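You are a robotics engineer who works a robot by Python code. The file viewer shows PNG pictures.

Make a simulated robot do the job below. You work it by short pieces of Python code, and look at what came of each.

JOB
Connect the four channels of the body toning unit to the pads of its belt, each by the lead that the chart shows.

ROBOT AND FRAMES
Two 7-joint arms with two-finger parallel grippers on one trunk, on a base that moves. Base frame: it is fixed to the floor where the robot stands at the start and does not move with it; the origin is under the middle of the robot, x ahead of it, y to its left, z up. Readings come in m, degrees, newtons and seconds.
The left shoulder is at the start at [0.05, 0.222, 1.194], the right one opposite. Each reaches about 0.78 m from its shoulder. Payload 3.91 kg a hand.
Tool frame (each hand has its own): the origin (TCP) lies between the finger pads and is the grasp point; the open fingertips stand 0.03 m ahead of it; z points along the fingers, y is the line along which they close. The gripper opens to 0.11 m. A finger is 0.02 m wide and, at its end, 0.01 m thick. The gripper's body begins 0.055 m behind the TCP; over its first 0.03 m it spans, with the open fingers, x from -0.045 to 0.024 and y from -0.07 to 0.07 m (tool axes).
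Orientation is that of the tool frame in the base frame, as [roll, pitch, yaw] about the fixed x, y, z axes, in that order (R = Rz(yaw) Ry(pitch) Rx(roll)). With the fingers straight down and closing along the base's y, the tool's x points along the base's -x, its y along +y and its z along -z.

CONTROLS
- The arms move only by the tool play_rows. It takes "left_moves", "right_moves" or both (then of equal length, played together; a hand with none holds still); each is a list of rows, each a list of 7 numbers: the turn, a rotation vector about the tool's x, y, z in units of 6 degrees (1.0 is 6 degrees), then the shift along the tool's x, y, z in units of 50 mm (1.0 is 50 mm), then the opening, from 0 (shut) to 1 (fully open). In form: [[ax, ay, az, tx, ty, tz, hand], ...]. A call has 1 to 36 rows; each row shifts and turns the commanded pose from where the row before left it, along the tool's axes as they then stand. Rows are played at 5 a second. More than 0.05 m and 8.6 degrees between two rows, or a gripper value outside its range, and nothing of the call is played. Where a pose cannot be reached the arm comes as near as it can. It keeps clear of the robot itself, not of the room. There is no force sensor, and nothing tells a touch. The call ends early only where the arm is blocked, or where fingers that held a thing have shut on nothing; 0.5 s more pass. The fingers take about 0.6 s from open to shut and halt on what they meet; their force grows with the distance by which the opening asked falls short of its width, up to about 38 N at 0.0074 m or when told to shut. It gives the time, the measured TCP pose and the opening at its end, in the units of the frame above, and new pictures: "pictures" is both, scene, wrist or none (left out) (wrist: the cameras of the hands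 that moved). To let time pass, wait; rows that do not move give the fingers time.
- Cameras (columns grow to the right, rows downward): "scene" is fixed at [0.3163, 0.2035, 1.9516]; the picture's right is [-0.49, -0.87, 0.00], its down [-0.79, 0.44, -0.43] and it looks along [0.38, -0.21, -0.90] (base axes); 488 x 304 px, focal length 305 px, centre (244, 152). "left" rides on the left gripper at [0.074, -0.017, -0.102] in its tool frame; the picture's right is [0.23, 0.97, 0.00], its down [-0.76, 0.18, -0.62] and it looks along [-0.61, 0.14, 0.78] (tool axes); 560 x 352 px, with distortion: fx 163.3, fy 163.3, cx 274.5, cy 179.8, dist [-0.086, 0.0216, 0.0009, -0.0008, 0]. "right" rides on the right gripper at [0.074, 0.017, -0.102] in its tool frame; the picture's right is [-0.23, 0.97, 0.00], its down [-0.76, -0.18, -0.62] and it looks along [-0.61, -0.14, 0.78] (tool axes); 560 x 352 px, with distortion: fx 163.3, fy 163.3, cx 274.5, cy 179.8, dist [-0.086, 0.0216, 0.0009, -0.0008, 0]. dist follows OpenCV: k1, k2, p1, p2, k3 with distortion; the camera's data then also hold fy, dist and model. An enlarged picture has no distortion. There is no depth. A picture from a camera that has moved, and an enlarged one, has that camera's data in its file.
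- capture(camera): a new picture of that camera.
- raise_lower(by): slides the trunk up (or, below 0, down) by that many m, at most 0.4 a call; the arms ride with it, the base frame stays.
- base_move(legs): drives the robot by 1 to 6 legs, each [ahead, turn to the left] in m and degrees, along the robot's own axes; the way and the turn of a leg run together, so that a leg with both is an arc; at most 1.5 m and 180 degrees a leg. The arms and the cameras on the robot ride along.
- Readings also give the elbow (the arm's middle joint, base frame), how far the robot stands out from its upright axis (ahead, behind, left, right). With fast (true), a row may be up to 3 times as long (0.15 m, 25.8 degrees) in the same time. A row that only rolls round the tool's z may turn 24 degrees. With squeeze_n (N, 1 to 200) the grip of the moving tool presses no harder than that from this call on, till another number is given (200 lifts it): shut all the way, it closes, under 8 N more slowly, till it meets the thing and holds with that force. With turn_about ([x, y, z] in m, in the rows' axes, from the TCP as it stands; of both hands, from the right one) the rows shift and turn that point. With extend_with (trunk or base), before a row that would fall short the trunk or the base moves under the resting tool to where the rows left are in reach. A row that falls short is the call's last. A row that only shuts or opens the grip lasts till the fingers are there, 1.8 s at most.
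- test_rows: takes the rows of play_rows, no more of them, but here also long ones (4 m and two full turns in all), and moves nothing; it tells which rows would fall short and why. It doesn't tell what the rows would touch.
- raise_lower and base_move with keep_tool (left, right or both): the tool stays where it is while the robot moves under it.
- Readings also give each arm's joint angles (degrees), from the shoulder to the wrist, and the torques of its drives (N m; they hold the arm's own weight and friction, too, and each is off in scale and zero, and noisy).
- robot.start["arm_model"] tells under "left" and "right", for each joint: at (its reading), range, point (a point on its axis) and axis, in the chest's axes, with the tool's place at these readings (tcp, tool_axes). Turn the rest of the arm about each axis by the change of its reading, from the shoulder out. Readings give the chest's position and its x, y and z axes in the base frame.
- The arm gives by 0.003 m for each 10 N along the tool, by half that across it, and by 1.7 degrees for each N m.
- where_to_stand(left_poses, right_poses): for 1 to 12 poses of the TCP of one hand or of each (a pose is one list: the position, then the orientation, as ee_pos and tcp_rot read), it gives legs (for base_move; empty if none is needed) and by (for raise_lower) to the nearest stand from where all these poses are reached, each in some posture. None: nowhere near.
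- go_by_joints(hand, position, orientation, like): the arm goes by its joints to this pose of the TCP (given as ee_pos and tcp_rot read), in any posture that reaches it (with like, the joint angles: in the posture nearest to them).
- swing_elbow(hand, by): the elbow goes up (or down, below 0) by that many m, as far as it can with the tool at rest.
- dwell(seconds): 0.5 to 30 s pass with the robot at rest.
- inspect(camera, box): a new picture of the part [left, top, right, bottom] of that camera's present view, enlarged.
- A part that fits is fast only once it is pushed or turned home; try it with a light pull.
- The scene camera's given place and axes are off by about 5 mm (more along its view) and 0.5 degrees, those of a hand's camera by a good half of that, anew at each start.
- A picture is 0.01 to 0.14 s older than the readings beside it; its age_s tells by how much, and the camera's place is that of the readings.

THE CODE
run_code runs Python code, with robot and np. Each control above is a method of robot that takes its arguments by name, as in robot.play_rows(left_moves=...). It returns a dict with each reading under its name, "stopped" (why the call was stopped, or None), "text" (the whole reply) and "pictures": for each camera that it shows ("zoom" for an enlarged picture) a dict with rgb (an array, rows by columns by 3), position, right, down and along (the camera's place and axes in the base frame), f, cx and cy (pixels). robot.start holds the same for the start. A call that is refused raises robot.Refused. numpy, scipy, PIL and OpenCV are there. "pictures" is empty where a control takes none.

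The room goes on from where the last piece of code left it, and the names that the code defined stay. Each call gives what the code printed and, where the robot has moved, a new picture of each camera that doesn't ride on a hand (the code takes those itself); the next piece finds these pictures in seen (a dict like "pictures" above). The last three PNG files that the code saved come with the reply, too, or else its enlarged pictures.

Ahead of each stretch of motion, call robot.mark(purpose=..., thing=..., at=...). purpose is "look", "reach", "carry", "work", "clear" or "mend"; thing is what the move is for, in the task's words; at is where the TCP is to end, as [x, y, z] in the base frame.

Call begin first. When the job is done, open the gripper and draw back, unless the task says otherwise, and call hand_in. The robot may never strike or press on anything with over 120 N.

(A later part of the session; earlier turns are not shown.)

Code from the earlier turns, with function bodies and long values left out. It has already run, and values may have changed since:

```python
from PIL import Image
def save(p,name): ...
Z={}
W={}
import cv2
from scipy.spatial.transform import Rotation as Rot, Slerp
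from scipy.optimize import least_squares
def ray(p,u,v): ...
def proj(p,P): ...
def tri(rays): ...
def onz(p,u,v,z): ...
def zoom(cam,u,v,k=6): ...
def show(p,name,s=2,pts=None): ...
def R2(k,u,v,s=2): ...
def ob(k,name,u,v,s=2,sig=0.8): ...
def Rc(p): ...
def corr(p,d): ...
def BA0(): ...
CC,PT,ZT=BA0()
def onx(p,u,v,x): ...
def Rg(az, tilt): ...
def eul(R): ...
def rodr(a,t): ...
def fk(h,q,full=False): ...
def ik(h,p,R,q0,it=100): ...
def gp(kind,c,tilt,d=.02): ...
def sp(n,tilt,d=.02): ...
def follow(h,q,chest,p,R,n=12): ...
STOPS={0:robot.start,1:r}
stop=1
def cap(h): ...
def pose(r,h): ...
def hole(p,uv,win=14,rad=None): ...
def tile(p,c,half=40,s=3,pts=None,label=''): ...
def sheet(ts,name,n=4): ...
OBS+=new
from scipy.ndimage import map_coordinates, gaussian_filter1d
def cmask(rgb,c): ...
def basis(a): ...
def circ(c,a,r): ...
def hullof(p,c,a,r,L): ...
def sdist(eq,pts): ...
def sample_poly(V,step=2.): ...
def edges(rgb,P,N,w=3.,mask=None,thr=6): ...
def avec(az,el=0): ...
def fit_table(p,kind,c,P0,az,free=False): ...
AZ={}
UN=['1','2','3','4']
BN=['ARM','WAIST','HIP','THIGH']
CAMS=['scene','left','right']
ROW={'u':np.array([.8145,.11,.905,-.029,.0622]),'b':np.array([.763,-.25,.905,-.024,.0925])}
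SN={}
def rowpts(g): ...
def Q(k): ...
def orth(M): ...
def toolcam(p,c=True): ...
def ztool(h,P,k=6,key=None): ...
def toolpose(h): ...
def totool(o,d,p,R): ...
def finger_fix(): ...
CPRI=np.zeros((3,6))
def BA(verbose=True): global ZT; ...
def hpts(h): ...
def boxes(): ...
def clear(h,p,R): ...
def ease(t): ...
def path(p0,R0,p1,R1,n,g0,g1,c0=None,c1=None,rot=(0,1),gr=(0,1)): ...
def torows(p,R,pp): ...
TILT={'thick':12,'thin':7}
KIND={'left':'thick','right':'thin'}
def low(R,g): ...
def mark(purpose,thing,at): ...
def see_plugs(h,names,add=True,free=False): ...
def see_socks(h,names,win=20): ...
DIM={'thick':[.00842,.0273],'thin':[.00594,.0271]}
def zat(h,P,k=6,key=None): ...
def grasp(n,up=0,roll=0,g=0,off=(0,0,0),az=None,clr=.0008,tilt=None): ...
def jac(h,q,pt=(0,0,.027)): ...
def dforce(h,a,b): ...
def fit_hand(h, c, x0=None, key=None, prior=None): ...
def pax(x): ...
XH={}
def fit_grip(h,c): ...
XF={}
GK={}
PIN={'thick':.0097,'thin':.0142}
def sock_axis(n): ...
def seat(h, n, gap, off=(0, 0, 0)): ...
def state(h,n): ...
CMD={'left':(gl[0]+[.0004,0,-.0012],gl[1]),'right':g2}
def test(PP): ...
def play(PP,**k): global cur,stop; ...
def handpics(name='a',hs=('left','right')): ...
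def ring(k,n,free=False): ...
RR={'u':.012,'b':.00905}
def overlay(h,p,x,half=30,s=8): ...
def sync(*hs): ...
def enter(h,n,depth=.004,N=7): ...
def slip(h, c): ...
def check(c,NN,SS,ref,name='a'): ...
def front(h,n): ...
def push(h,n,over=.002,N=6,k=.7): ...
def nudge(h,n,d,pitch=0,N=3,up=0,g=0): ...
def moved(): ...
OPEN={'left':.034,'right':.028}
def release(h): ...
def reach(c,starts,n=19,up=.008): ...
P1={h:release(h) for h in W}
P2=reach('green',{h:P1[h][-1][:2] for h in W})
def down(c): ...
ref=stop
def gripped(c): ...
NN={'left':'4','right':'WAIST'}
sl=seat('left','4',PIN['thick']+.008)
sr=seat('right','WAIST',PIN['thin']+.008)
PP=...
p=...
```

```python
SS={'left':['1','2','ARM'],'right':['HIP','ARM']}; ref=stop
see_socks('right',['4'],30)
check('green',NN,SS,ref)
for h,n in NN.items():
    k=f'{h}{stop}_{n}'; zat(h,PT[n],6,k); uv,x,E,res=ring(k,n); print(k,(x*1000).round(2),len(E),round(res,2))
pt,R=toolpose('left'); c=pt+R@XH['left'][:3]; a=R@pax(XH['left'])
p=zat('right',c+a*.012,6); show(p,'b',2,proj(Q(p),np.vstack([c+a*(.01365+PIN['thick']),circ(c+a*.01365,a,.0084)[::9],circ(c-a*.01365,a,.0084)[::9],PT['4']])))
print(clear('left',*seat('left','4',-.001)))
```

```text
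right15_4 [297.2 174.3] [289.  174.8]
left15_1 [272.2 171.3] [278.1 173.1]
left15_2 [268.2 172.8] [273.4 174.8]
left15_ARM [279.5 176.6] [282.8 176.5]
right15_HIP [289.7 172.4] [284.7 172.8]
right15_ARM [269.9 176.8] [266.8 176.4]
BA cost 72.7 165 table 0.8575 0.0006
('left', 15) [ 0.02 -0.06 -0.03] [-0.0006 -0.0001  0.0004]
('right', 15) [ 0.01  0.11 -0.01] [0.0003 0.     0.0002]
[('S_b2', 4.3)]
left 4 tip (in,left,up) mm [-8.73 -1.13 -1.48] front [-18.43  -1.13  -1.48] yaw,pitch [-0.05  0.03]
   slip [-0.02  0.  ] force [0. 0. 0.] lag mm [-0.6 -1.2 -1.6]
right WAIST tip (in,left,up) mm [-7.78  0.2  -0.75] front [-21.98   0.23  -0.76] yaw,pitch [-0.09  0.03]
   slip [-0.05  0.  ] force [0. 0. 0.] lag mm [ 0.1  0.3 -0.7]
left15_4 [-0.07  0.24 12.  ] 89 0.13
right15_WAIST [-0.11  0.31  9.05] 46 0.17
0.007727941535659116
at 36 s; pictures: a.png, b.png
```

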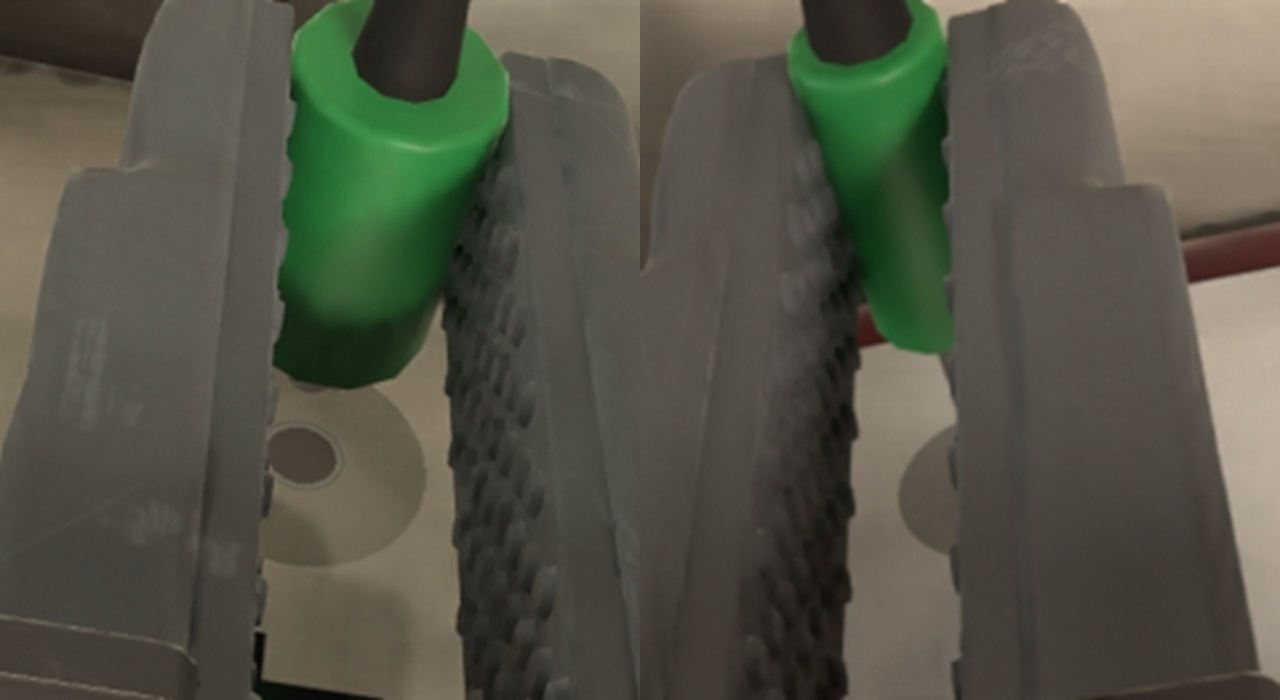

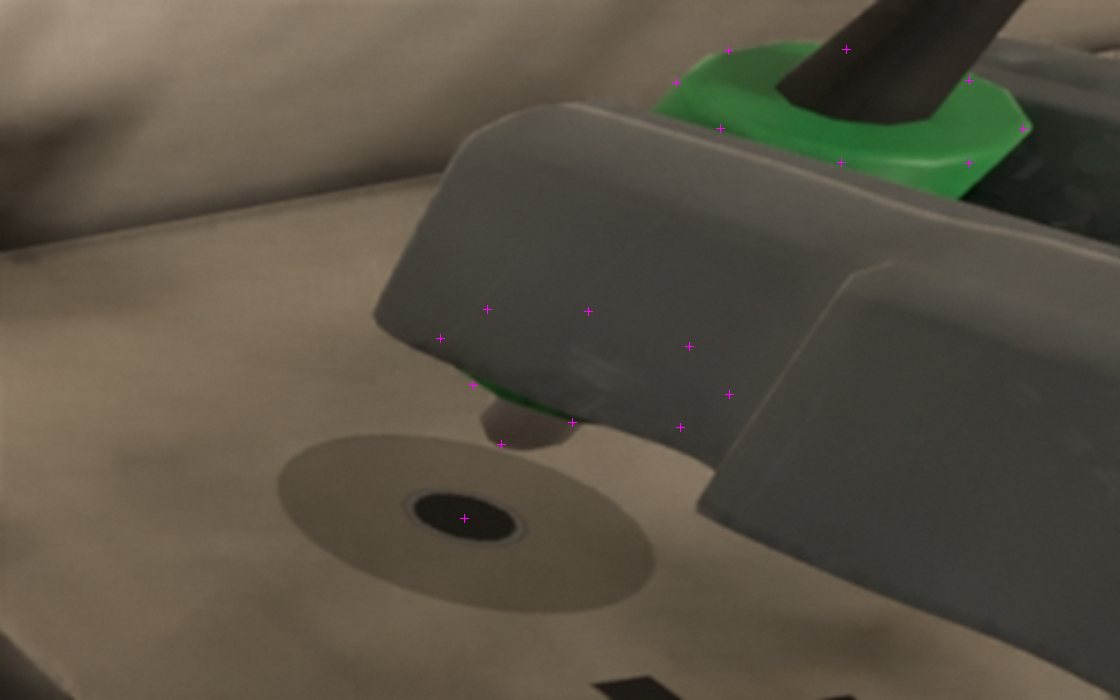

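```python
BIAS={'left':np.array([0,-.0001,-.0004]),'right':np.array([0,.0001,0])}
def enter(h,n,depth=.0045,N=5):
    t=seat(h,n,PIN[KIND[h]]-depth,BIAS[h]); p0,R0=CMD[h]; a=sock_axis(n); d=t[0]-p0; al=a*(d@a); rv=Rot.from_matrix(R0.T@t[1]).as_rotvec(); out=[]
    for i in range(1,N+1):
        s=min(1,i/2); out.append((p0+al*i/N+(d-al)*s,R0@Rot.from_rotvec(rv*s).as_matrix(),0))
    return out
sync('left','right')
mark('work','push the green plugs into channel 4 and the WAIST pad',seat('left','4',0)[0])
play({h:enter(h,n) for h,n in NN.items()}); check('green',NN,SS,ref)
```

```text
stop 16 t 37.1 stopped: None chest [0.2226, 0.0018, 1.1947]
left ee [0.7779, 0.0186, 0.9331] by cam [0.7781 0.0175 0.9334] miss mm [-2.2  0.4  0.1] deg [ 0.05  0.17 -0.08] gap 0.0153 
  q [91.5, 7.4, -108.5, 66.1, 88.2, -67.4, 58.8] tq [11.74, 0.12, 5.37, -1.75, -0.5, 0.41, -0.07]
right ee [0.7297, -0.2021, 0.9352] by cam [ 0.7292 -0.2029  0.9364] miss mm [-1.8 -0.4  1.7] deg [-0.01  0.1  -0.04] gap 0.0105 
  q [85.3, 41.8, -96.4, 91.2, -99.5, 76.2, -127.3] tq [15.48, -0.35, 4.33, -2.65, -0.46, -0.28, -0.25]
left16_1 [274.5 173.2] [276.8 172.9]
left16_2 [268.5 171.2] [270.4 170.7]
left16_ARM [278.  174.4] [275.4 170.6]
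right16_HIP [288.8 173.1] [283.9 178. ]
right16_ARM [268.1 179.7] [269.5 183.6]
BA cost 75.5 170 table 0.8575 0.0006
('left', 16) [-0.01  0.   -0.03] [-0.0001  0.0002  0.0004]
('right', 16) [0.03 0.02 0.01] [ 0.0003 -0.0007  0.001 ]
[('S_b2', 4.3)]
left 4 tip (in,left,up) mm [ 2.7   0.27 -0.53] front [-7.    0.28 -0.5 ] yaw,pitch [-0.06 -0.16]
   slip [-0.08  0.  ] force [-2.5  0.3  0.5] lag mm [-1.7  0.4  0. ]
right WAIST tip (in,left,up) mm [ 2.96 -0.1   0.37] front [-11.24  -0.1    0.4 ] yaw,pitch [-0.03 -0.12]
   slip [-0.04 -0.02] force [-2.   1.1 -0.5] lag mm [-1.5 -0.2  0.5]
at 37 s; pictures: scene, a.png
```

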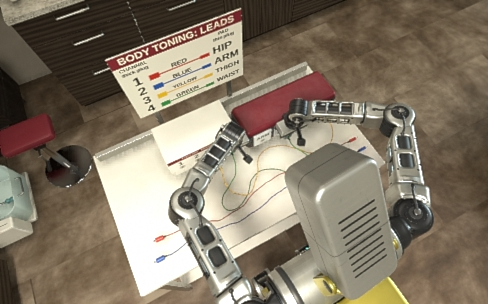

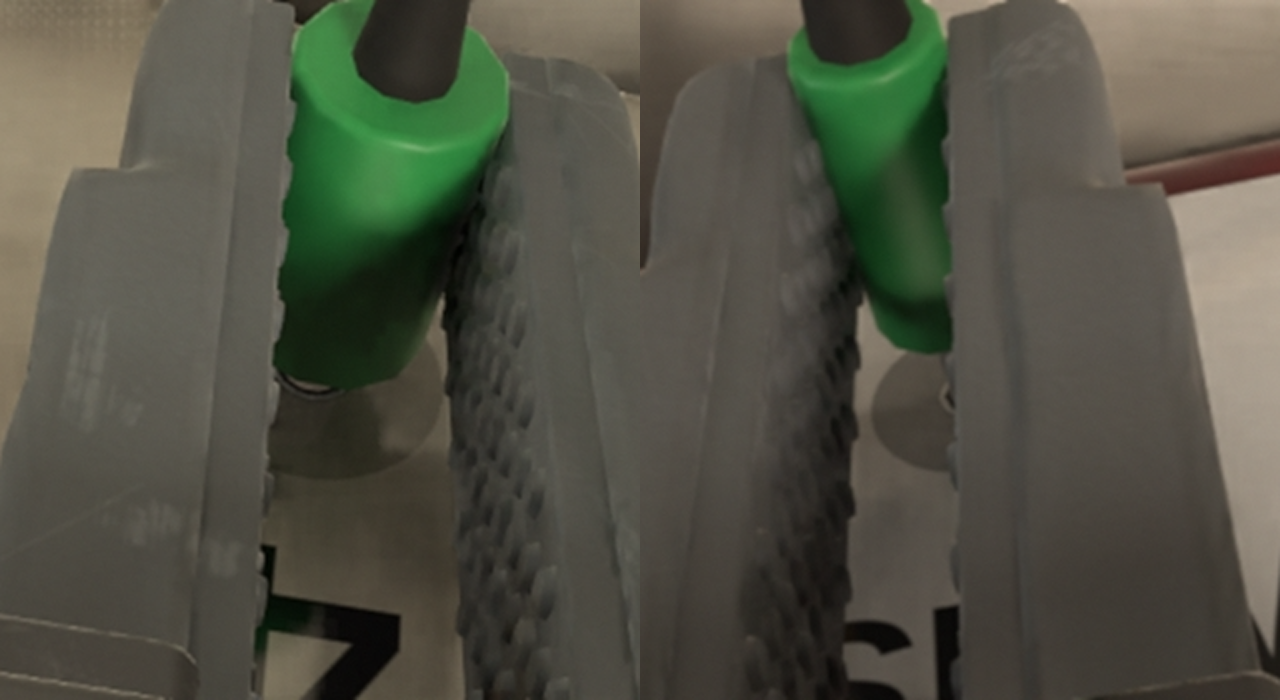

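```python
HOME={'left':.0009,'right':.0004}; LAG={'left':.009,'right':.0068}
def lagof(h,n):
    c=XH[h][:3]+pax(XH[h])*.014; p,R=toolpose(h); return (CMD[h][0]+CMD[h][1]@c-p-R@c)@sock_axis(n)
def home(h,n): return nudge(h,n,HOME[h]-front(h,n)@sock_axis(n)+LAG[h]-lagof(h,n),1.2,7,up=.0004 if h=='left' else -.0002)
play({h:home(h,n) for h,n in NN.items()}); check('green',NN,SS,ref)
```

```text
stop 17 t 39.2 stopped: None chest [0.2211, 0.0001, 1.1942]
left ee [0.7873, 0.0169, 0.9328] by cam [0.7882 0.0171 0.9337] miss mm [-6.7  0.5  0.5] deg [-0.02  0.96  0.01] gap 0.0153 
  q [90.5, 6.1, -107.9, 62.1, 88.4, -67.3, 56.2] tq [14.15, 1.83, 5.66, -4.44, -1.78, 1.34, -0.21]
right ee [0.7412, -0.2029, 0.9354] by cam [ 0.741  -0.2024  0.9348] miss mm [-6.3  0.5  0.7] deg [-0.19  0.96 -0.04] gap 0.0105 
  q [85.0, 40.1, -96.1, 87.6, -99.4, 75.9, -129.2] tq [18.76, -0.33, 5.61, -5.36, -3.05, -2.08, -0.09]
left17_1 [274.4 173.2] [277.3 174.8]
left17_2 [267.3 172.3] [266.5 175.8]
left17_ARM [270.9 170.8] [278.4 176.3]
right17_HIP [289.6 172.6] [292.  173.3]
right17_ARM [269.6 182.9] [270.8 182.9]
BA cost 87.8 175 table 0.8575 0.0006
('left', 17) [ 0.06 -0.14 -0.02] [ 0.0002 -0.0002 -0.0004]
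('right', 17) [ 0.01 -0.02  0.04] [-0.0002 -0.     -0.0001]
[('S_b2', 4.3), ('left17_2', 3.9)]
left 4 tip (in,left,up) mm [11.93 -0.14 -0.04] front [ 2.23 -0.12 -0.07] yaw,pitch [-0.11  0.21]
   slip [-0.03  0.03] force [-10.7   0.3   0.3] lag mm [-7.2  0.3  0.4]
right WAIST tip (in,left,up) mm [14.38  0.02  0.21] front [0.18 0.04 0.15] yaw,pitch [-0.08  0.24]
   slip [-0.08  0.  ] force [-16.6   2.    2. ] lag mm [-6.5  0.3  0.7]
at 39 s; pictures: scene, a.png
```

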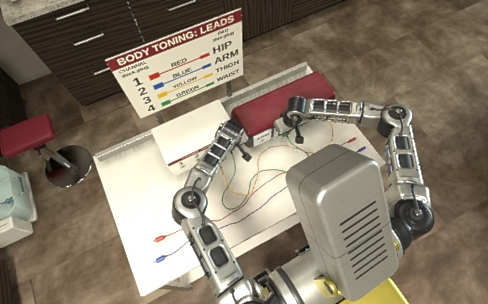

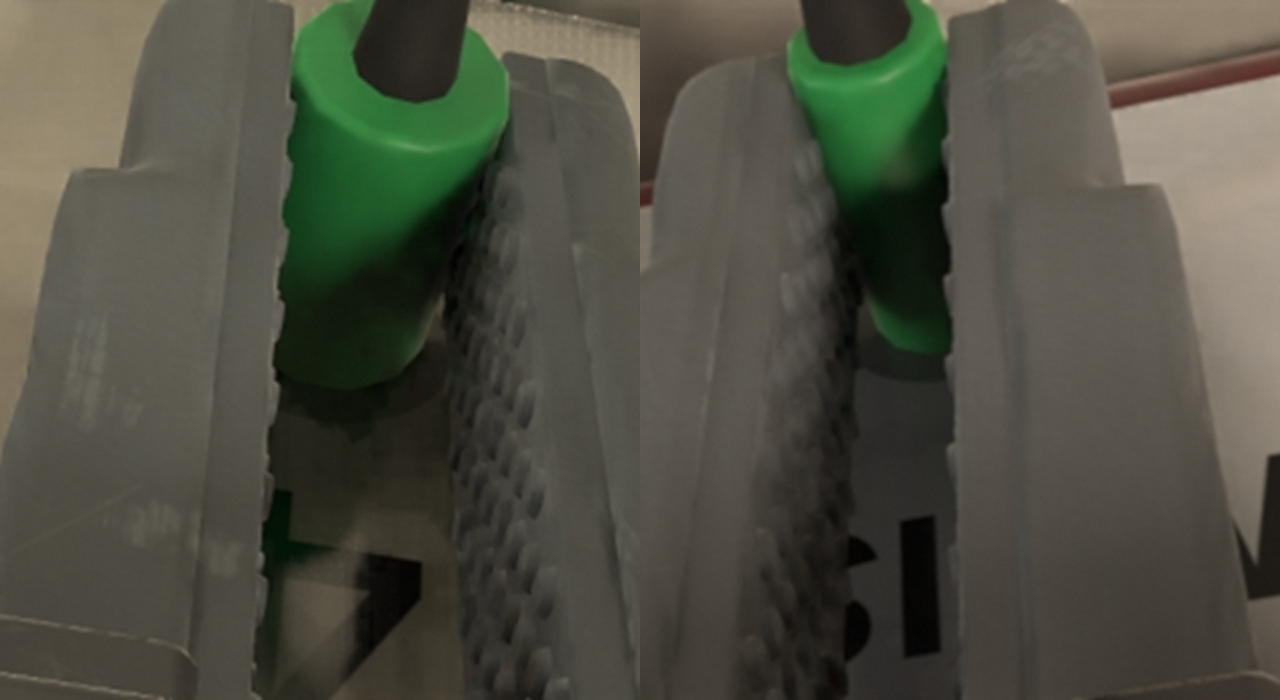

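```python
def cmp(k,box,name):
    p=robot.inspect(camera='scene',box=box)['pictures']['zoom']; a=Z[k]['rgb'].mean(2); b=p['rgb'].mean(2)
    im=np.stack([a,b,b],-1).astype(np.uint8); Image.fromarray(cv2.resize(im,None,fx=2,fy=2,interpolation=cv2.INTER_CUBIC)).save(name+'.png'); return p
pu=cmp('unit',[145,95,265,185],'a'); pb=cmp('belt',[225,65,345,155],'b')
for n in ['1','ARM']:
    p=zat('scene',PT[n],6); uv=proj(Q(p),PT[n]); print(n,((hole(p,uv,6,6)-uv)*.65).round(2))
p=zat('right',PT['4']-[.008,0,0],6); show(p,'c',2,proj(Q(p),circ(PT['4']+[.0004,0,0],sock_axis('4'),.012)[::6]))
```

```text
1 [ 1.21 -0.7 ]
ARM [0.3 0.3]
at 39 s; pictures: a.png, b.png, c.png
```

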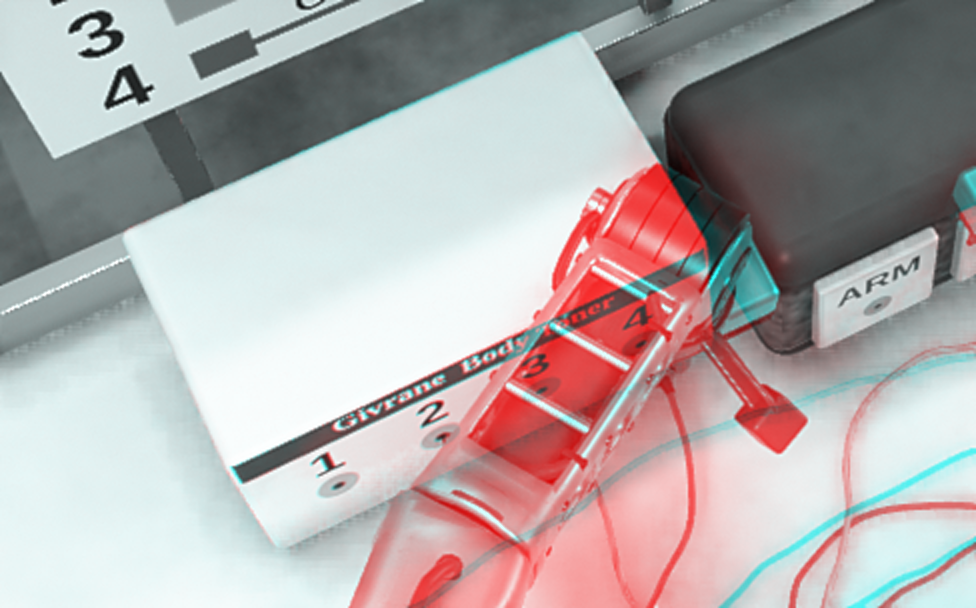

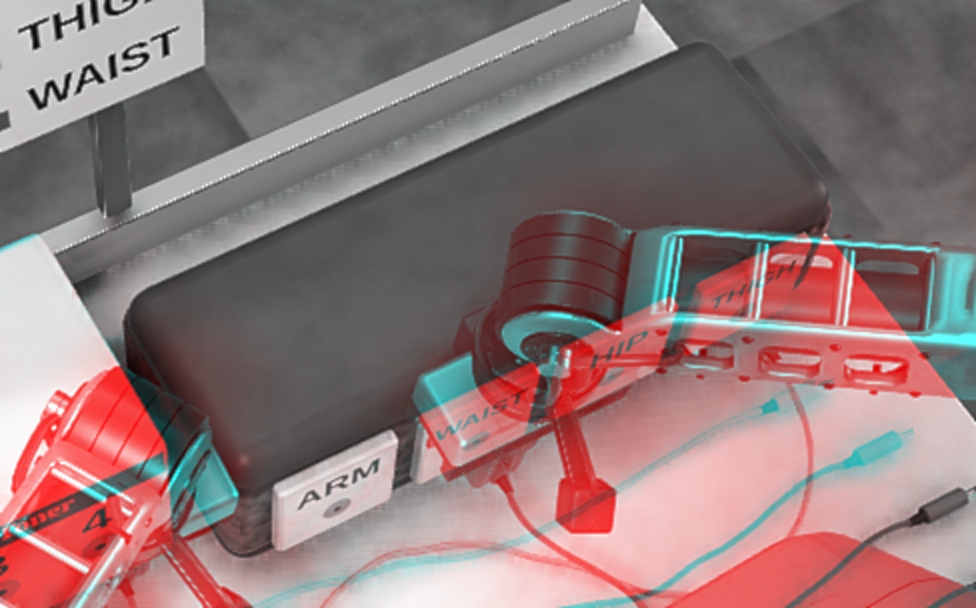

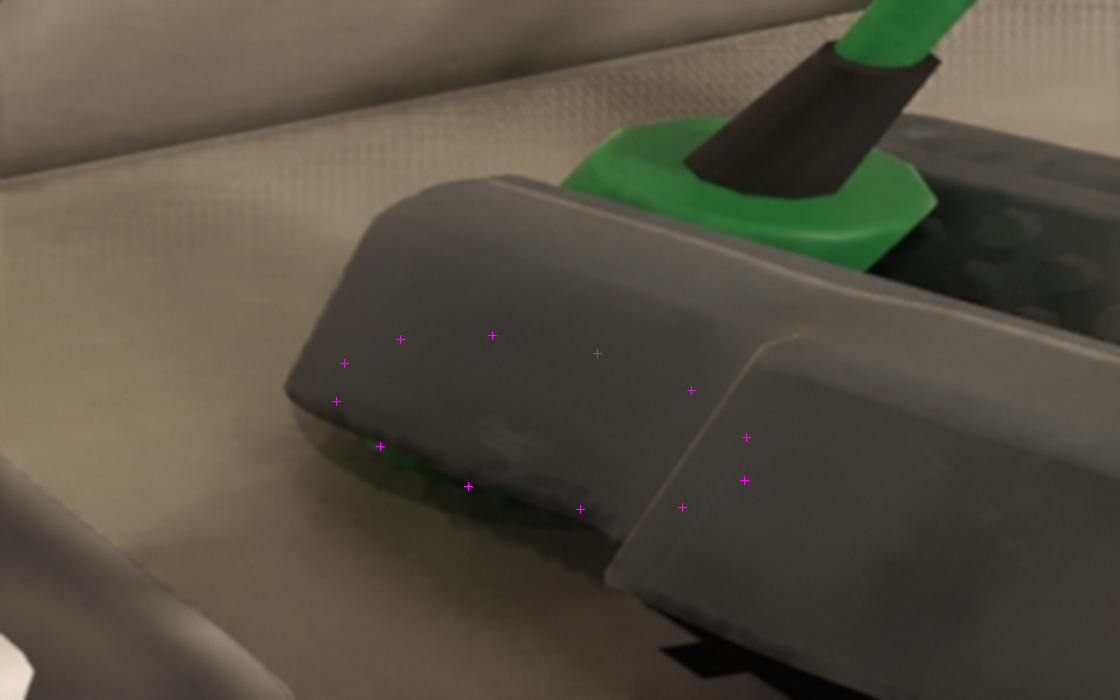

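```python
def gap_by_ring(h,key,x,g0=0):
    p=toolcam(Z[key]); a=pax(x); fr=x[:3]+a*DIM[KIND[h]][1]/2; rr=RR['u' if h=='left' else 'b']; g=p['rgb'].astype(float).mean(2); sc=[]
    G=np.arange(-.002,.004,.00005)+g0; e=np.array([0,1.,0]); up=np.cross(a,e); up*=-np.sign(up[2]); th=np.radians(np.linspace(-5,40,40))*(1 if h=='left' else -1)+(0 if h=='left' else -.35)
    for d in G:
        I=[map_coordinates(g,(proj(p,fr+a*d+(rr+k)*(np.outer(np.cos(th),up)+np.outer(np.sin(th),e)))-.5).T[::-1],order=1) for k in(-.0003,.0003)]
        sc.append(np.mean(np.log(I[1]/I[0]))*(d>g0-.0018))
    d=G[np.argmax(sc)]; uv=proj(p,fr+a*d+rr*(np.outer(np.cos(th),up)+np.outer(np.sin(th),e)))
    q=dict(p); q['rgb']=np.clip(p['rgb']*2.,0,255).astype(np.uint8)
    return round(d*1000,2),tile(q,uv.mean(0),50,3,uv[::6],key)
Xy={'left':np.array([-.00103,.00011,.02716,np.radians(.2)/100,np.radians(11.8)/100]),'right':np.array([-.001,-.00041,.0281,np.radians(.2)/100,np.radians(7.3)/100])}
ts=[]
for h in W:
    for s,x in ((7,Xy[h]),(9,Xy[h]),(11,Xy[h]),(17,XH[h])):
        d,t=gap_by_ring(h,f'{h}{s}_front',x); print(h,s,d); ts.append(t)
sheet(ts,'a')
```

```text
left 7 3.95
left 9 0.05
left 11 0.1
left 17 -0.05
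right 7 2.35
right 9 0.85
right 11 0.9
right 17 0.15
at 39 s; pictures: a.png
```

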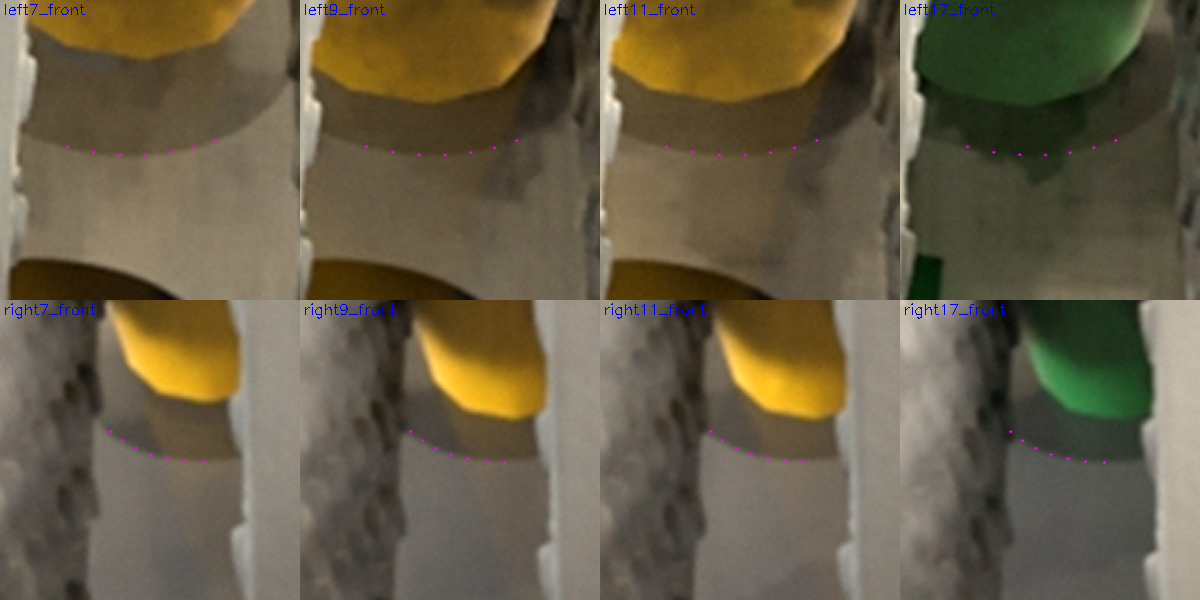

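```python
UPRI=np.array([ROW['u'][2]-ZT,ROW['u'][4]]); EP=0
def BA(verbose=False):
    global ZT
    names=sorted({o[1] for o in OBS}-set(UN+BN)); al=UN+BN+names; idx={n:i for i,n in enumerate(al)}
    vw=lambda o:(Z[o[0]]['cam'],Z[o[0]]['stop'] if Z[o[0]]['cam']!='scene' else 0)
    views=sorted({vw(o) for o in OBS})
    vi=np.array([views.index(vw(o)) for o in OBS]); ci=np.array([CAMS.index(Z[o[0]]['cam']) for o in OBS]); pi=np.array([idx[o[1]] for o in OBS])
    Rs=np.array([Rc(Z[o[0]]) for o in OBS]); Ts=np.array([Z[o[0]]['position'] for o in OBS])
    xy=np.array([[(o[2]-Z[o[0]]['cx'])/Z[o[0]]['f'],(o[3]-Z[o[0]]['cy'])/Z[o[0]]['f']] for o in OBS]); sg=np.array([o[4]/Z[o[0]]['f'] for o in OBS])
    nv=len(views); sv=np.array([[np.radians(.08)]*3+[.0006]*3 if v[0]!='scene' else [1e-5]*6 for v in views])
    sc=np.array([[np.radians(a)]*3+[b]*3 for a,b in ((.5,.005),(.3,.0008),(.3,.0008))])
    hz=np.array([DIM['thin'][0] if n.startswith('thin') else DIM['thick'][0] if n.startswith('thick') else UPRI[0] if n.startswith('old') else 0 for n in names]); sz=np.array([.002 if n[0]=='c' else .0005 if n.endswith(('tip','tail')) else .0002 for n in names])
    def un(x): return x[:18].reshape(3,6),x[18],x[19:24],x[24:29],x[29:29+6*nv].reshape(-1,6),x[29+6*nv:].reshape(-1,3)
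    def f(x):
        C,zt,gu,gb,N,P=un(x); PP=np.vstack([rowpts(gu),rowpts(gb),P]); D=C[ci]+N[vi]
        X=Rot.from_rotvec(-D[:,:3]).apply(np.einsum('nji,nj->ni',Rs,PP[pi]-Ts)-D[:,3:])
        return np.r_[((X[:,:2]/X[:,2:]-xy)/sg[:,None]).ravel(),((C-CPRI)/sc).ravel(),(N/sv).ravel(),(P[:,2]-zt-hz)/sz,(gu[2]-zt-UPRI[0])/.0001,(gu[4]-UPRI[1])/.00002]
    x0=np.r_[np.ravel([CC[c] for c in CAMS]),ZT,ROW['u'],ROW['b'],np.ravel([SN.get(v,np.zeros(6)) for v in views]),np.ravel([PT[n] for n in names])]
    s=least_squares(f,x0,x_scale=.001,loss='soft_l1',f_scale=2.5)
    C,ZT,ROW['u'],ROW['b'],N,P=un(s.x)
    for i,c in enumerate(CAMS): CC[c]=C[i]
    for i,v in enumerate(views): SN[v]=N[i]
    for n,p in zip(al,np.vstack([rowpts(ROW['u']),rowpts(ROW['b']),P])): PT[n]=p
    e=np.linalg.norm(s.fun[:2*len(OBS)].reshape(-1,2),axis=1)
    print('BA cost',round(s.cost,1),len(OBS),'table',round(ZT,4),'unit',ROW['u'],[(OBS[i][0],float(round(e[i],1))) for i in np.where(e>3)[0]])
    for v in views:
        if v[1]==stop and v[0]!='scene': print(v,np.degrees(SN[v][:3]).round(2),SN[v][3:])
def retire(ns,before):
    global EP
    EP+=1
    for i,o in enumerate(OBS):
        if o[1] in ns and Z[o[0]]['stop']<before:
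            n=f'old{EP}_{o[1]}' if o[1] in UN else f'{o[1]}_{EP}'; PT[n]=PT[o[1]].copy(); OBS[i]=(o[0],n,*o[2:])
keep=[o for o in OBS if o[1] in UN and Z[o[0]]['stop']>=17]; OBS[:]=[o for o in OBS if o not in keep]; BA(); UPRI=np.array([ROW['u'][2]-ZT,ROW['u'][4]])
retire(UN,17); OBS+=keep; see_socks('scene',['1'],6); BA()
for h,n in NN.items(): state(h,n); print(lagof(h,n))
def pull(h,n): return nudge(h,n,-lagof(h,n)-.0022,-1.2,4,up=-.0004 if h=='left' else .0002)
mark('work','light pull on the green plugs',toolpose('left')[0])
play({h:pull(h,n) for h,n in NN.items()}); check('green',NN,SS,ref)
def gaps():
    o=[gap_by_ring(h,f'{h}{stop}_front',XH[h]) for h in W]; print('gap by ring',[a[0] for a in o]); return [a[1] for a in o]
gaps()
ts=see_plugs('scene',['thick_red','thick_blue','thin_red','thin_blue'],False); sheet(ts,'b')
```

```text
BA cost 76.5 173 table 0.8576 unit [ 0.8101  0.1094  0.9073 -0.0328  0.0619] [('S_b2', 4.3)]
('left', 17) [ 0.02 -0.03  0.01] [-0.0003 -0.0003 -0.0005]
('right', 17) [ 0.01 -0.02  0.04] [-0.0002 -0.     -0.0001]
scene17_1 [245.1 151.9] [247.  150.9]
BA cost 77.3 176 table 0.8576 unit [ 0.8108  0.1082  0.9073 -0.0224  0.0619] [('S_b2', 4.2)]
('left', 17) [ 0.03 -0.08  0.03] [-0.0007 -0.0005  0.0001]
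('right', 17) [ 0.01 -0.02  0.04] [-0.0002 -0.     -0.0001]
left 4 tip (in,left,up) mm [10.62  0.23 -0.51] front [ 0.92  0.34 -0.55] yaw,pitch [-0.66  0.23]
0.007190521439791855
right WAIST tip (in,left,up) mm [14.39  0.    0.19] front [0.19 0.02 0.13] yaw,pitch [-0.08  0.24]
0.0069724720062881405
stop 18 t 40.3 stopped: None chest [0.225, -0.0001, 1.1939]
left ee [0.7872, 0.017, 0.9328] by cam [0.788  0.0172 0.9336] miss mm [2.  0.5 0.3] deg [-0.2  -0.34  0.06] gap 0.0153 
  q [90.9, 6.8, -107.7, 63.9, 87.8, -67.2, 57.4] tq [10.6, 0.61, 4.41, -0.44, 0.25, -0.9, 0.0]
right ee [0.741, -0.203, 0.9354] by cam [ 0.7399 -0.2024  0.9355] miss mm [1.3 0.3 0.8] deg [ 0.01 -0.52  0.06] gap 0.0105 
  q [85.1, 40.9, -96.0, 89.0, -99.7, 75.7, -128.6] tq [14.59, 0.11, 3.62, -0.2, 0.43, 0.35, -0.16]
left18_1 [273.6 172.1] [280.9 174.2]
left18_2 [269.2 172.4] [275.7 174.6]
left18_ARM [272.5 170.7] [279.6 176.9]
right18_HIP [289.5 173.5] [288.7 174.3]
right18_ARM [267.3 180.8] [272.8 179.5]
BA cost 80.8 181 table 0.8576 unit [ 0.8106  0.1083  0.9074 -0.0222  0.0619] [('S_b2', 4.2)]
('left', 18) [ 0.02 -0.09  0.05] [-0.0006 -0.0005  0.0001]
('right', 18) [ 0.   -0.02  0.03] [-0.0002 -0.      0.0009]
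left 4 tip (in,left,up) mm [10.61  0.26 -0.54] front [ 0.91  0.37 -0.59] yaw,pitch [-0.65  0.33]
   slip [-0.01  0.04] force [ 4.3 -3.1 -0.9] lag mm [ 1.9 -0.4 -0.1]
right WAIST tip (in,left,up) mm [14.23 -0.07  0.35] front [ 0.03 -0.07  0.22] yaw,pitch [0.02 0.52]
   slip [-0.06  0.02] force [ 4.1  0.5 -2.2] lag mm [ 1.8 -0.2  0.2]
gap by ring [np.float64(0.1), np.float64(0.25)]
scene18_thick_red [0.6258 0.3844 0.866 ] d mm [-0.7 -6.7  0. ] az 84.1 88.4 16.84 27.3 77 0.39
scene18_thick_blue [0.5622 0.4079 0.8661] d mm [-0.   0.1  0. ] az 89.0 89.1 16.84 27.3 82 0.36
scene18_thin_red [ 0.6032 -0.436   0.8636] d mm [-0.  -0.2  0. ] az -91.9 -91.6 11.88 27.1 53 0.26
scene18_thin_blue [ 0.5516 -0.4433  0.8635] d mm [ 0. -0.  0.] az -90.8 -90.5 11.88 27.1 54 0.26
at 40 s; pictures: scene, a.png, b.png
```

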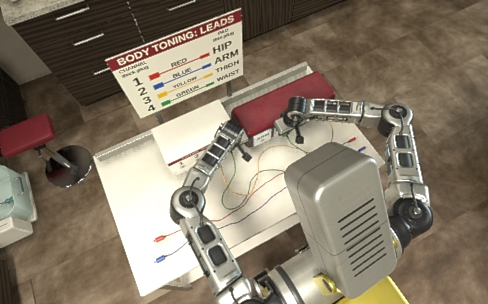

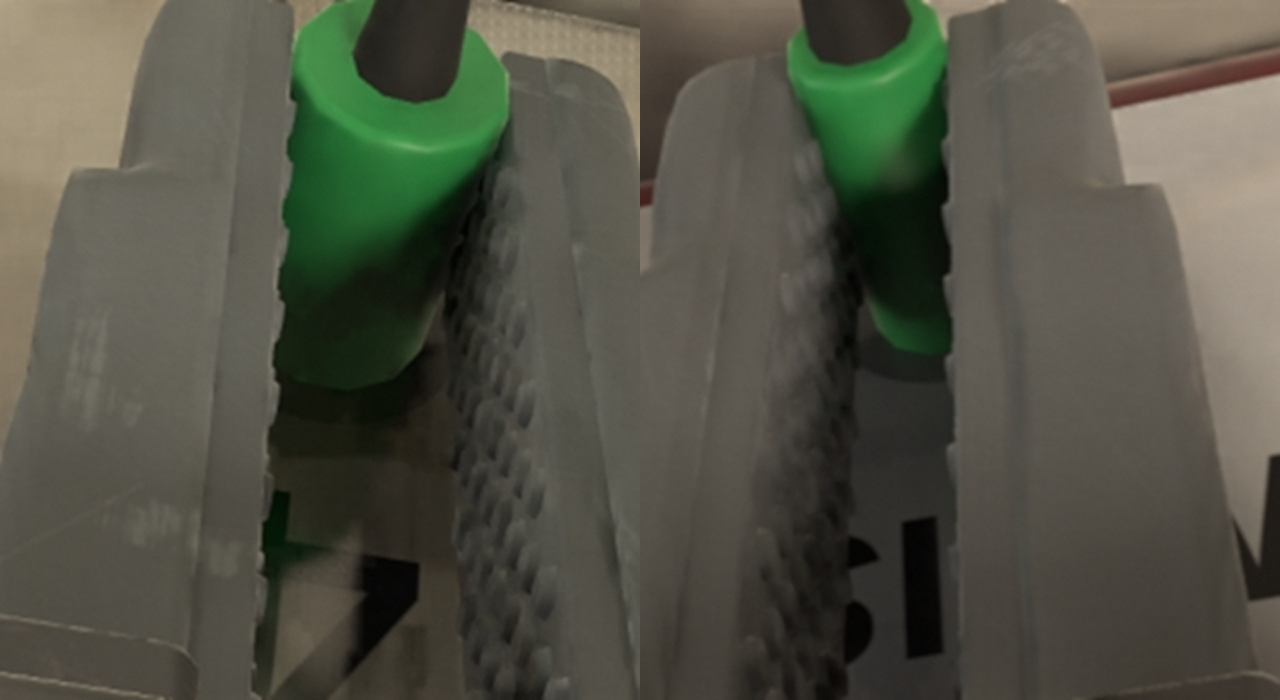

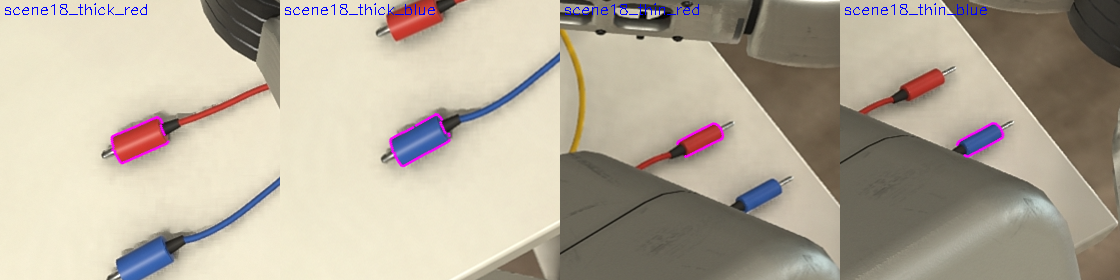

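```python
def relocate(n):
    kind,c=n.split('_'); retire([n],stop); k=f'scene{stop}_{n}'; zat('scene',PT[n],6,k)
    C,az,_,_,E,res=fit_table(Q(k),kind,c,PT[n],AZ[n]); PT[n]=C; AZ[n]=az; OBS.append((k,n,*proj(Q(k),C),.5)); print(n,C,np.degrees(az))
relocate('thick_red')
def go_next(c):
    P1={h:release(h) for h in W}; P2=reach(c,{h:P1[h][-1][:2] for h in W})
    if test({h:P1[h]+P2[h] for h in W}):
        mark('clear','the seated plugs',P1['left'][-1][0]); play(P1)
        sheet([cv2.resize(zat(h,PT[NN[h]]-[.015,0,0],5)['rgb'],(560,350)) for h in W]+[W[h]['rgb'][:350] for h in W],'a',2)
        for h in W: see_socks(h,AFTER[h],25)
        mark('reach',f'the two plugs of the {c} lead',P2['left'][-1][0]); play(P2)
        sheet([cv2.resize(ztool(h,[0,0,.03],5)['rgb'],(560,350)) for h in W]+[W[h]['rgb'][:350] for h in W],'b',2)
        show(robot.inspect(camera='scene',box=[140,100,380,260])['pictures']['zoom'],'c')
AFTER={'left':['1','2','ARM'],'right':['HIP','ARM']}
go_next('red')
```

```text
thick_red [0.6258 0.3844 0.866 ] 84.06823213244652
left clear 0.0073 max deg 7.62 max m 0.045
right clear 0.0119 max deg 7.96 max m 0.03
every row is in reach
stop 19 t 41.8 stopped: None chest [0.2235, 0.0002, 1.1921]
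left ee [0.7722, 0.0183, 0.9634] by cam [0.7742 0.018  0.963 ] miss mm [ 0.2  1.3 -0.3] deg [ 0.05  0.07 -0.03] gap 0.0342 
  q [95.3, 8.9, -108.0, 69.8, 90.2, -69.4, 60.0] tq [11.23, -0.28, 5.65, -1.35, -0.11, 0.02, -0.14]
right ee [0.7269, -0.2028, 0.966] by cam [ 0.726  -0.2036  0.9654] miss mm [-0.7 -0.9  0.7] deg [-0.2   0.11  0.03] gap 0.0282 
  q [88.1, 42.9, -94.7, 93.3, -97.5, 79.8, -127.1] tq [14.61, -0.61, 4.36, -2.14, 0.07, -0.17, -0.29]
left19_1 [270.8 174.4] [267.1 179.1]
left19_2 [267.8 174.8] [265.  179.7]
left19_ARM [282.4 175.8] [287.  182.5]
right19_HIP [289.4 175.3] [286.5 177.2]
right19_ARM [270.  181.3] [269.4 182. ]
stop 20 t 45.9 stopped: None chest [0.2236, 0.0005, 1.1941]
left ee [0.6249, 0.3777, 0.9003] by cam [0.6248 0.3781 0.9005] miss mm [-0.1  2.6 -0.2] deg [-0.11 -0.07 -0.29] gap 0.0342 
  q [99.7, 67.2, -122.9, 106.9, 76.1, -72.8, 126.8] tq [6.87, -2.56, 5.26, 0.16, -0.19, -0.04, -0.03]
right ee [0.6035, -0.4308, 0.9012] by cam [ 0.6044 -0.4318  0.9018] miss mm [ 1.  -2.1  1.3] deg [ 0.2  -0.14 -0.14] gap 0.0282 
  q [81.6, 78.8, -100.3, 103.9, -102.6, 75.5, -60.5] tq [8.53, 0.69, 3.89, -1.36, -0.08, -0.13, -0.21]
at 46 s; pictures: scene, a.png, b.png, c.png
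```

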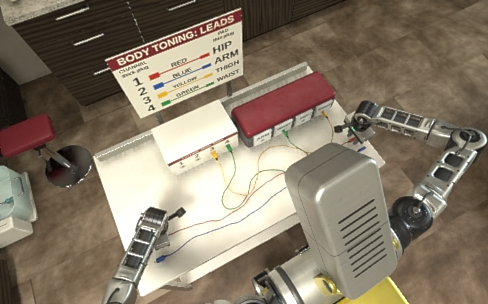

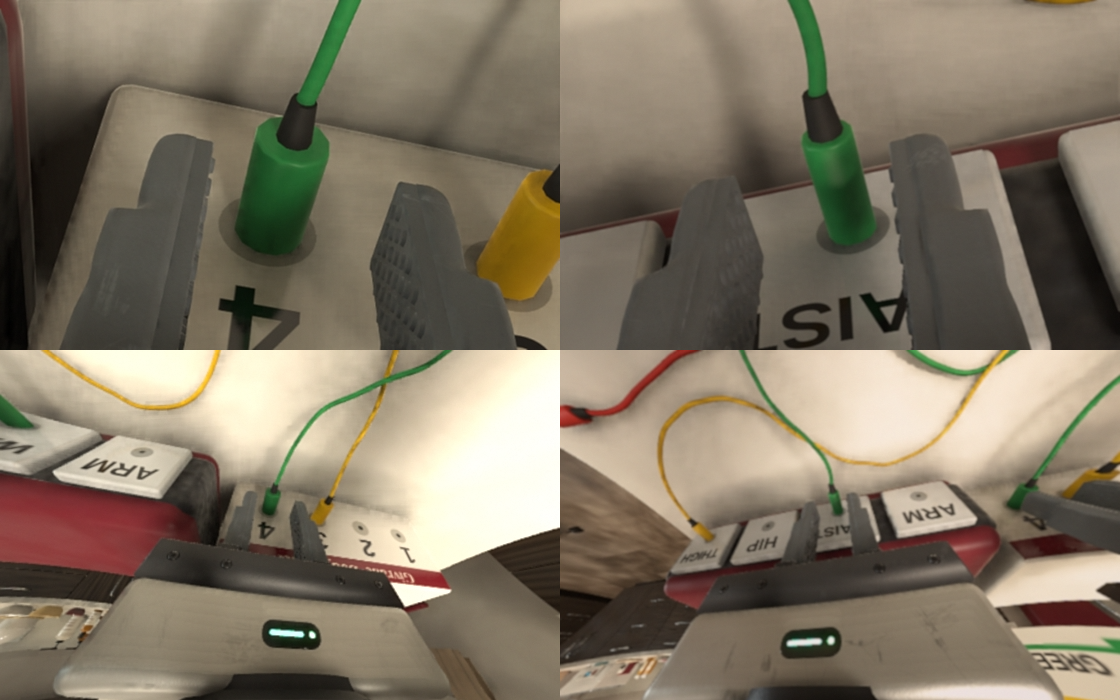

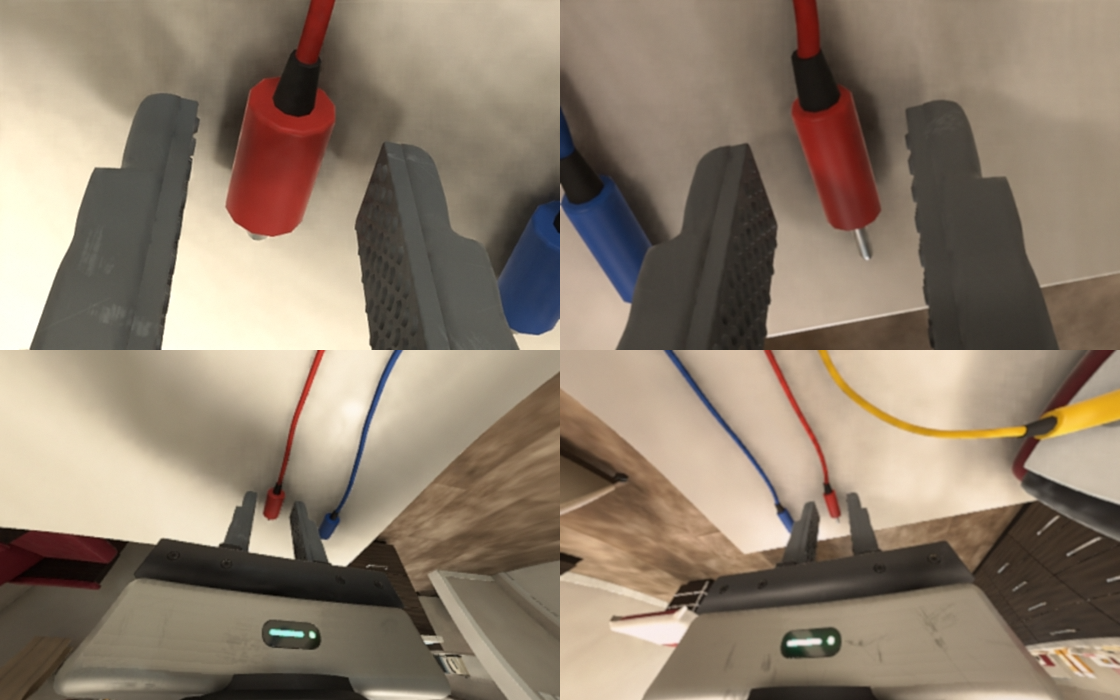

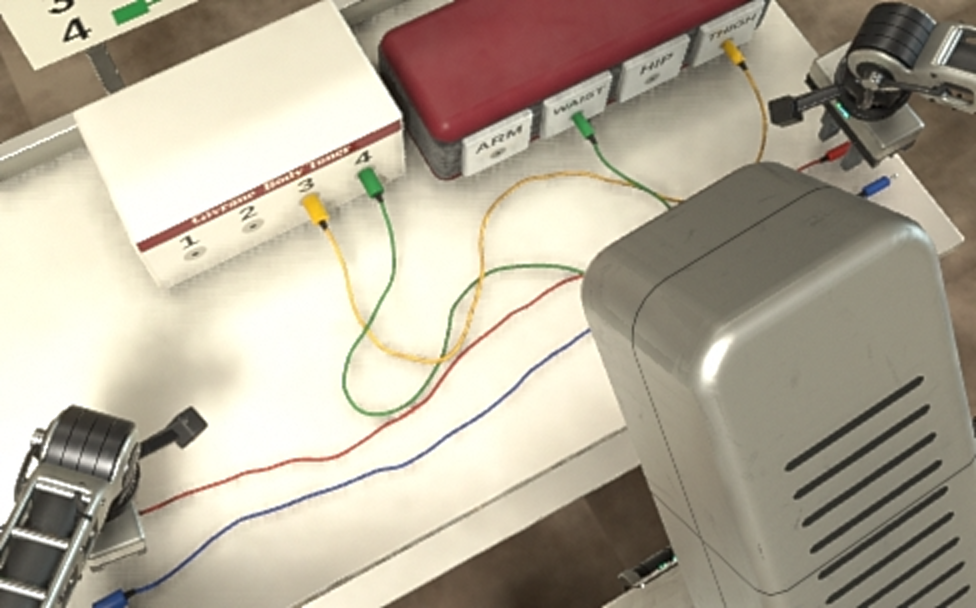

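```python
ts=see_plugs('left',['thick_red','thick_blue'])+see_plugs('right',['thin_red']); BA(); sync('left','right'); sheet(ts,'b')
for h in W:
    x,E,res=fit_hand(h,'red',np.r_[toolpose(h)[1].T@(PT[KIND[h]+'_red']-toolpose(h)[0]),0,np.radians(TILT[KIND[h]])/100]); p,R=toolpose(h); print(h,(x[:3]*1000).round(2),np.degrees(x[3:]*100).round(1),'over table',(p+R@x[:3])[2]-ZT)
ref=stop; PP=down('red'); mark('reach','the two plugs of the red lead',PP['left'][-1][0]); play(PP)
ts=see_plugs('left',['thick_blue']); sheet(ts,'c',1); BA()
gripped('red')
for h in W: print(h,[(s,round(fk(h,STOPS[s][h+'_joint angles'])[0][2]+1.1935,4),STOPS[s][h+'_ee_pos'][2]) for s in (4,14,stop)])
```

```text
left20_thick_red [0.626 0.384 0.866] d mm [ 0.2 -0.4  0. ] az 84.4 84.1 16.84 27.3 208 0.51
left20_thick_blue [0.5631 0.4076 0.8661] d mm [ 0.9 -0.2  0. ] az 89.2 89.1 16.84 27.3 146 0.48
right20_thin_red [ 0.6036 -0.4376  0.8636] d mm [ 0.4 -1.8  0. ] az -91.7 -91.6 11.88 27.1 179 0.4
BA cost 87.7 190 table 0.8576 unit [ 0.8108  0.1082  0.9074 -0.0227  0.0619] [('S_b2', 4.3)]
('left', 20) [-0.01  0.04 -0.01] [ 0.0004  0.0002 -0.0004]
('right', 20) [ 0.04 -0.03 -0.  ] [-0.0006 -0.001  -0.0001]
left [ 0.2  -0.49 36.39] [ 1.2 12.9] over table 0.007637127024128443
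right [-1.12 -0.93 38.55] [-0.1  6.9] over table 0.005323567102041071
stop 21 t 47.3 stopped: None chest [0.2236, 0.0005, 1.1941]
left ee [0.6247, 0.3765, 0.892] by cam [0.625  0.3757 0.8937] miss mm [ 0.2 -1.3  0.9] deg [ 0.05 -0.04  0.24] gap 0.0152 
  q [98.3, 66.4, -123.1, 106.2, 75.6, -71.7, 127.8] tq [6.97, -1.66, 5.31, 0.23, -0.14, -0.11, -0.08]
right ee [0.6016, -0.4302, 0.892] by cam [ 0.6022 -0.431   0.8924] miss mm [-1.2 -0.2 -0. ] deg [-0.38  0.16 -0.18] gap 0.0106 
  q [80.5, 78.2, -100.8, 103.4, -103.5, 74.6, -59.9] tq [9.08, 0.05, 4.11, -1.22, -0.09, -0.08, -0.19]
left21_thick_blue [0.5616 0.4087 0.8661] d mm [-0.7  0.9  0. ] az 89.3 89.1 16.84 27.3 138 0.3
BA cost 88.2 191 table 0.8576 unit [ 0.8108  0.1082  0.9074 -0.0227  0.0619] [('S_b2', 4.3)]
('left', 21) [ 0.02 -0.01 -0.01] [-0.0002 -0.0004  0.0001]
left free [-3.83  0.31 29.92] [-0.  10.1] 0.5 on table [-3.05  0.08 28.56] [ 0.1 12. ] 0.5
[0.6253 0.3755 0.8933] [ 0.5 -0.2 -0.6]
right free [-1.01 -0.4  28.23] [0.6 6.8] 0.26 on table [-1.51 -0.6  29.16] [0.1 7.3] 0.54
[ 0.6022 -0.431   0.8924] [ 0.  -0.3 -1.3]
left [(4, np.float64(0.8919), 0.8919), (14, np.float64(0.8911), 0.891), (21, np.float64(0.8914), 0.892)]
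right [(4, np.float64(0.8915), 0.8911), (14, np.float64(0.8917), 0.892), (21, np.float64(0.8919), 0.892)]
at 47 s; pictures: scene, b.png, c.png, a.png
```

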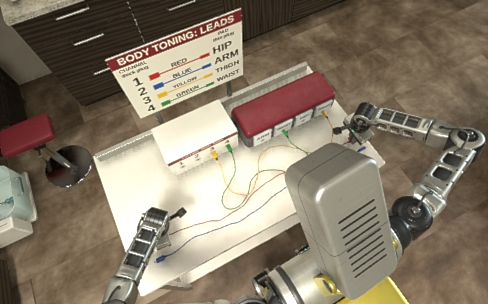

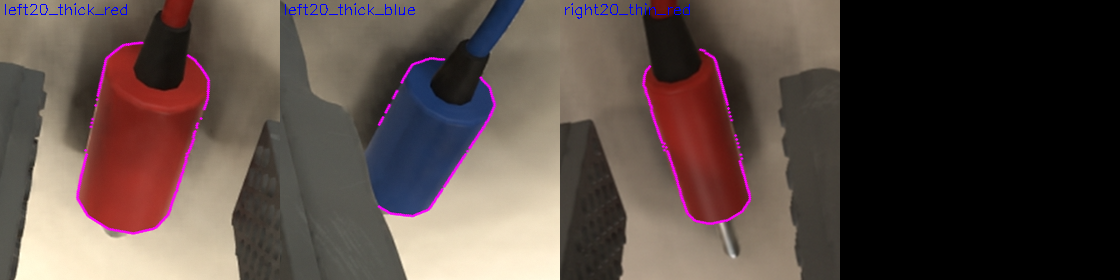

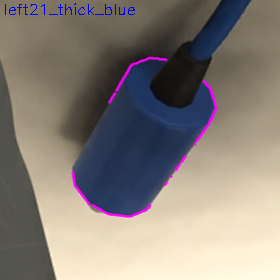

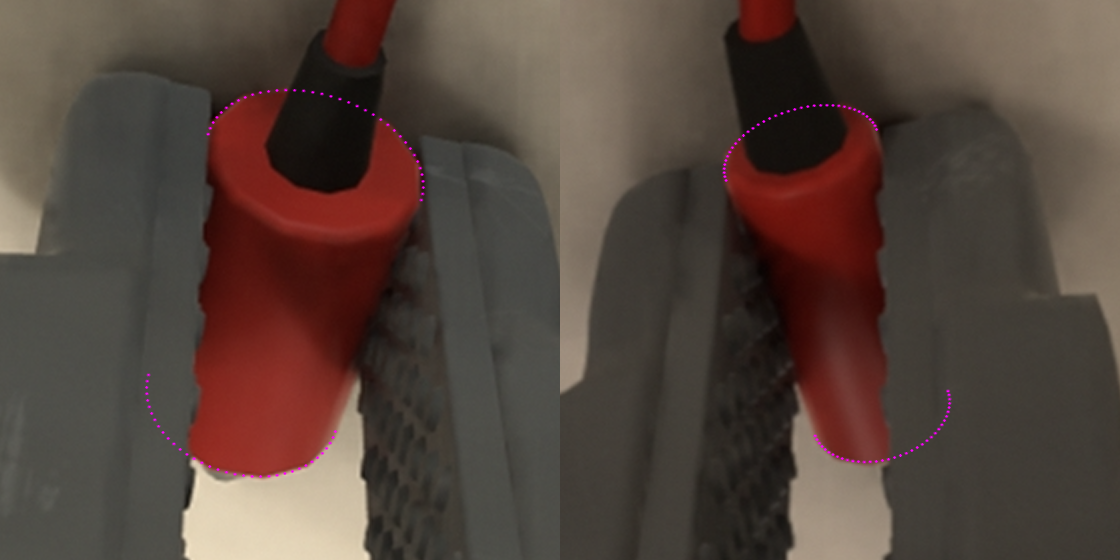

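```python
NN={'left':'1','right':'HIP'}
sl=seat('left','1',PIN['thick']+.008); sr=seat('right','HIP',PIN['thin']+.008)
PP={'left':path(*CMD['left'],*sl,18,0,0,c0=[.01,-.01,.09],c1=[-.07,.02,.015],rot=(.05,.95)),'right':path(*CMD['right'],*sr,18,0,0,c0=[0,.01,.09],c1=[-.07,-.01,.015],rot=(.05,.95))}
if test(PP):
    mark('carry','red lead: thick plug to channel 1, thin plug to the HIP pad',sl[0]); play(PP)
    handpics(); sheet([W['left']['rgb'],W['right']['rgb']],'b',2)
    show(robot.inspect(camera='scene',box=[140,100,380,260])['pictures']['zoom'],'c')
```

```text
left clear 0.0115 max deg 7.88 max m 0.024
right clear 0.0178 max deg 8.29 max m 0.019
every row is in reach
stop 22 t 51.2 stopped: None chest [0.2237, 0.0004, 1.1945]
left ee [0.7737, 0.2026, 0.934] by cam [0.7741 0.201  0.9342] miss mm [ 1.5 -1.  -0.4] deg [ 0.05 -0.02  0.29] gap 0.0152 
  q [94.3, 36.2, -111.0, 82.6, 86.8, -63.9, 47.3] tq [10.58, -0.44, 5.89, -0.29, -0.21, 0.16, -0.03]
right ee [0.714, -0.2933, 0.9344] by cam [ 0.7144 -0.2935  0.9338] miss mm [-0.8  0.6 -2. ] deg [-0.32  0.34  0.06] gap 0.0106 
  q [85.7, 55.1, -97.3, 94.0, -98.2, 74.2, -138.1] tq [13.06, -0.23, 4.44, -1.44, -0.07, -0.27, -0.2]
at 51 s; pictures: scene, a.png, b.png, c.png
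```

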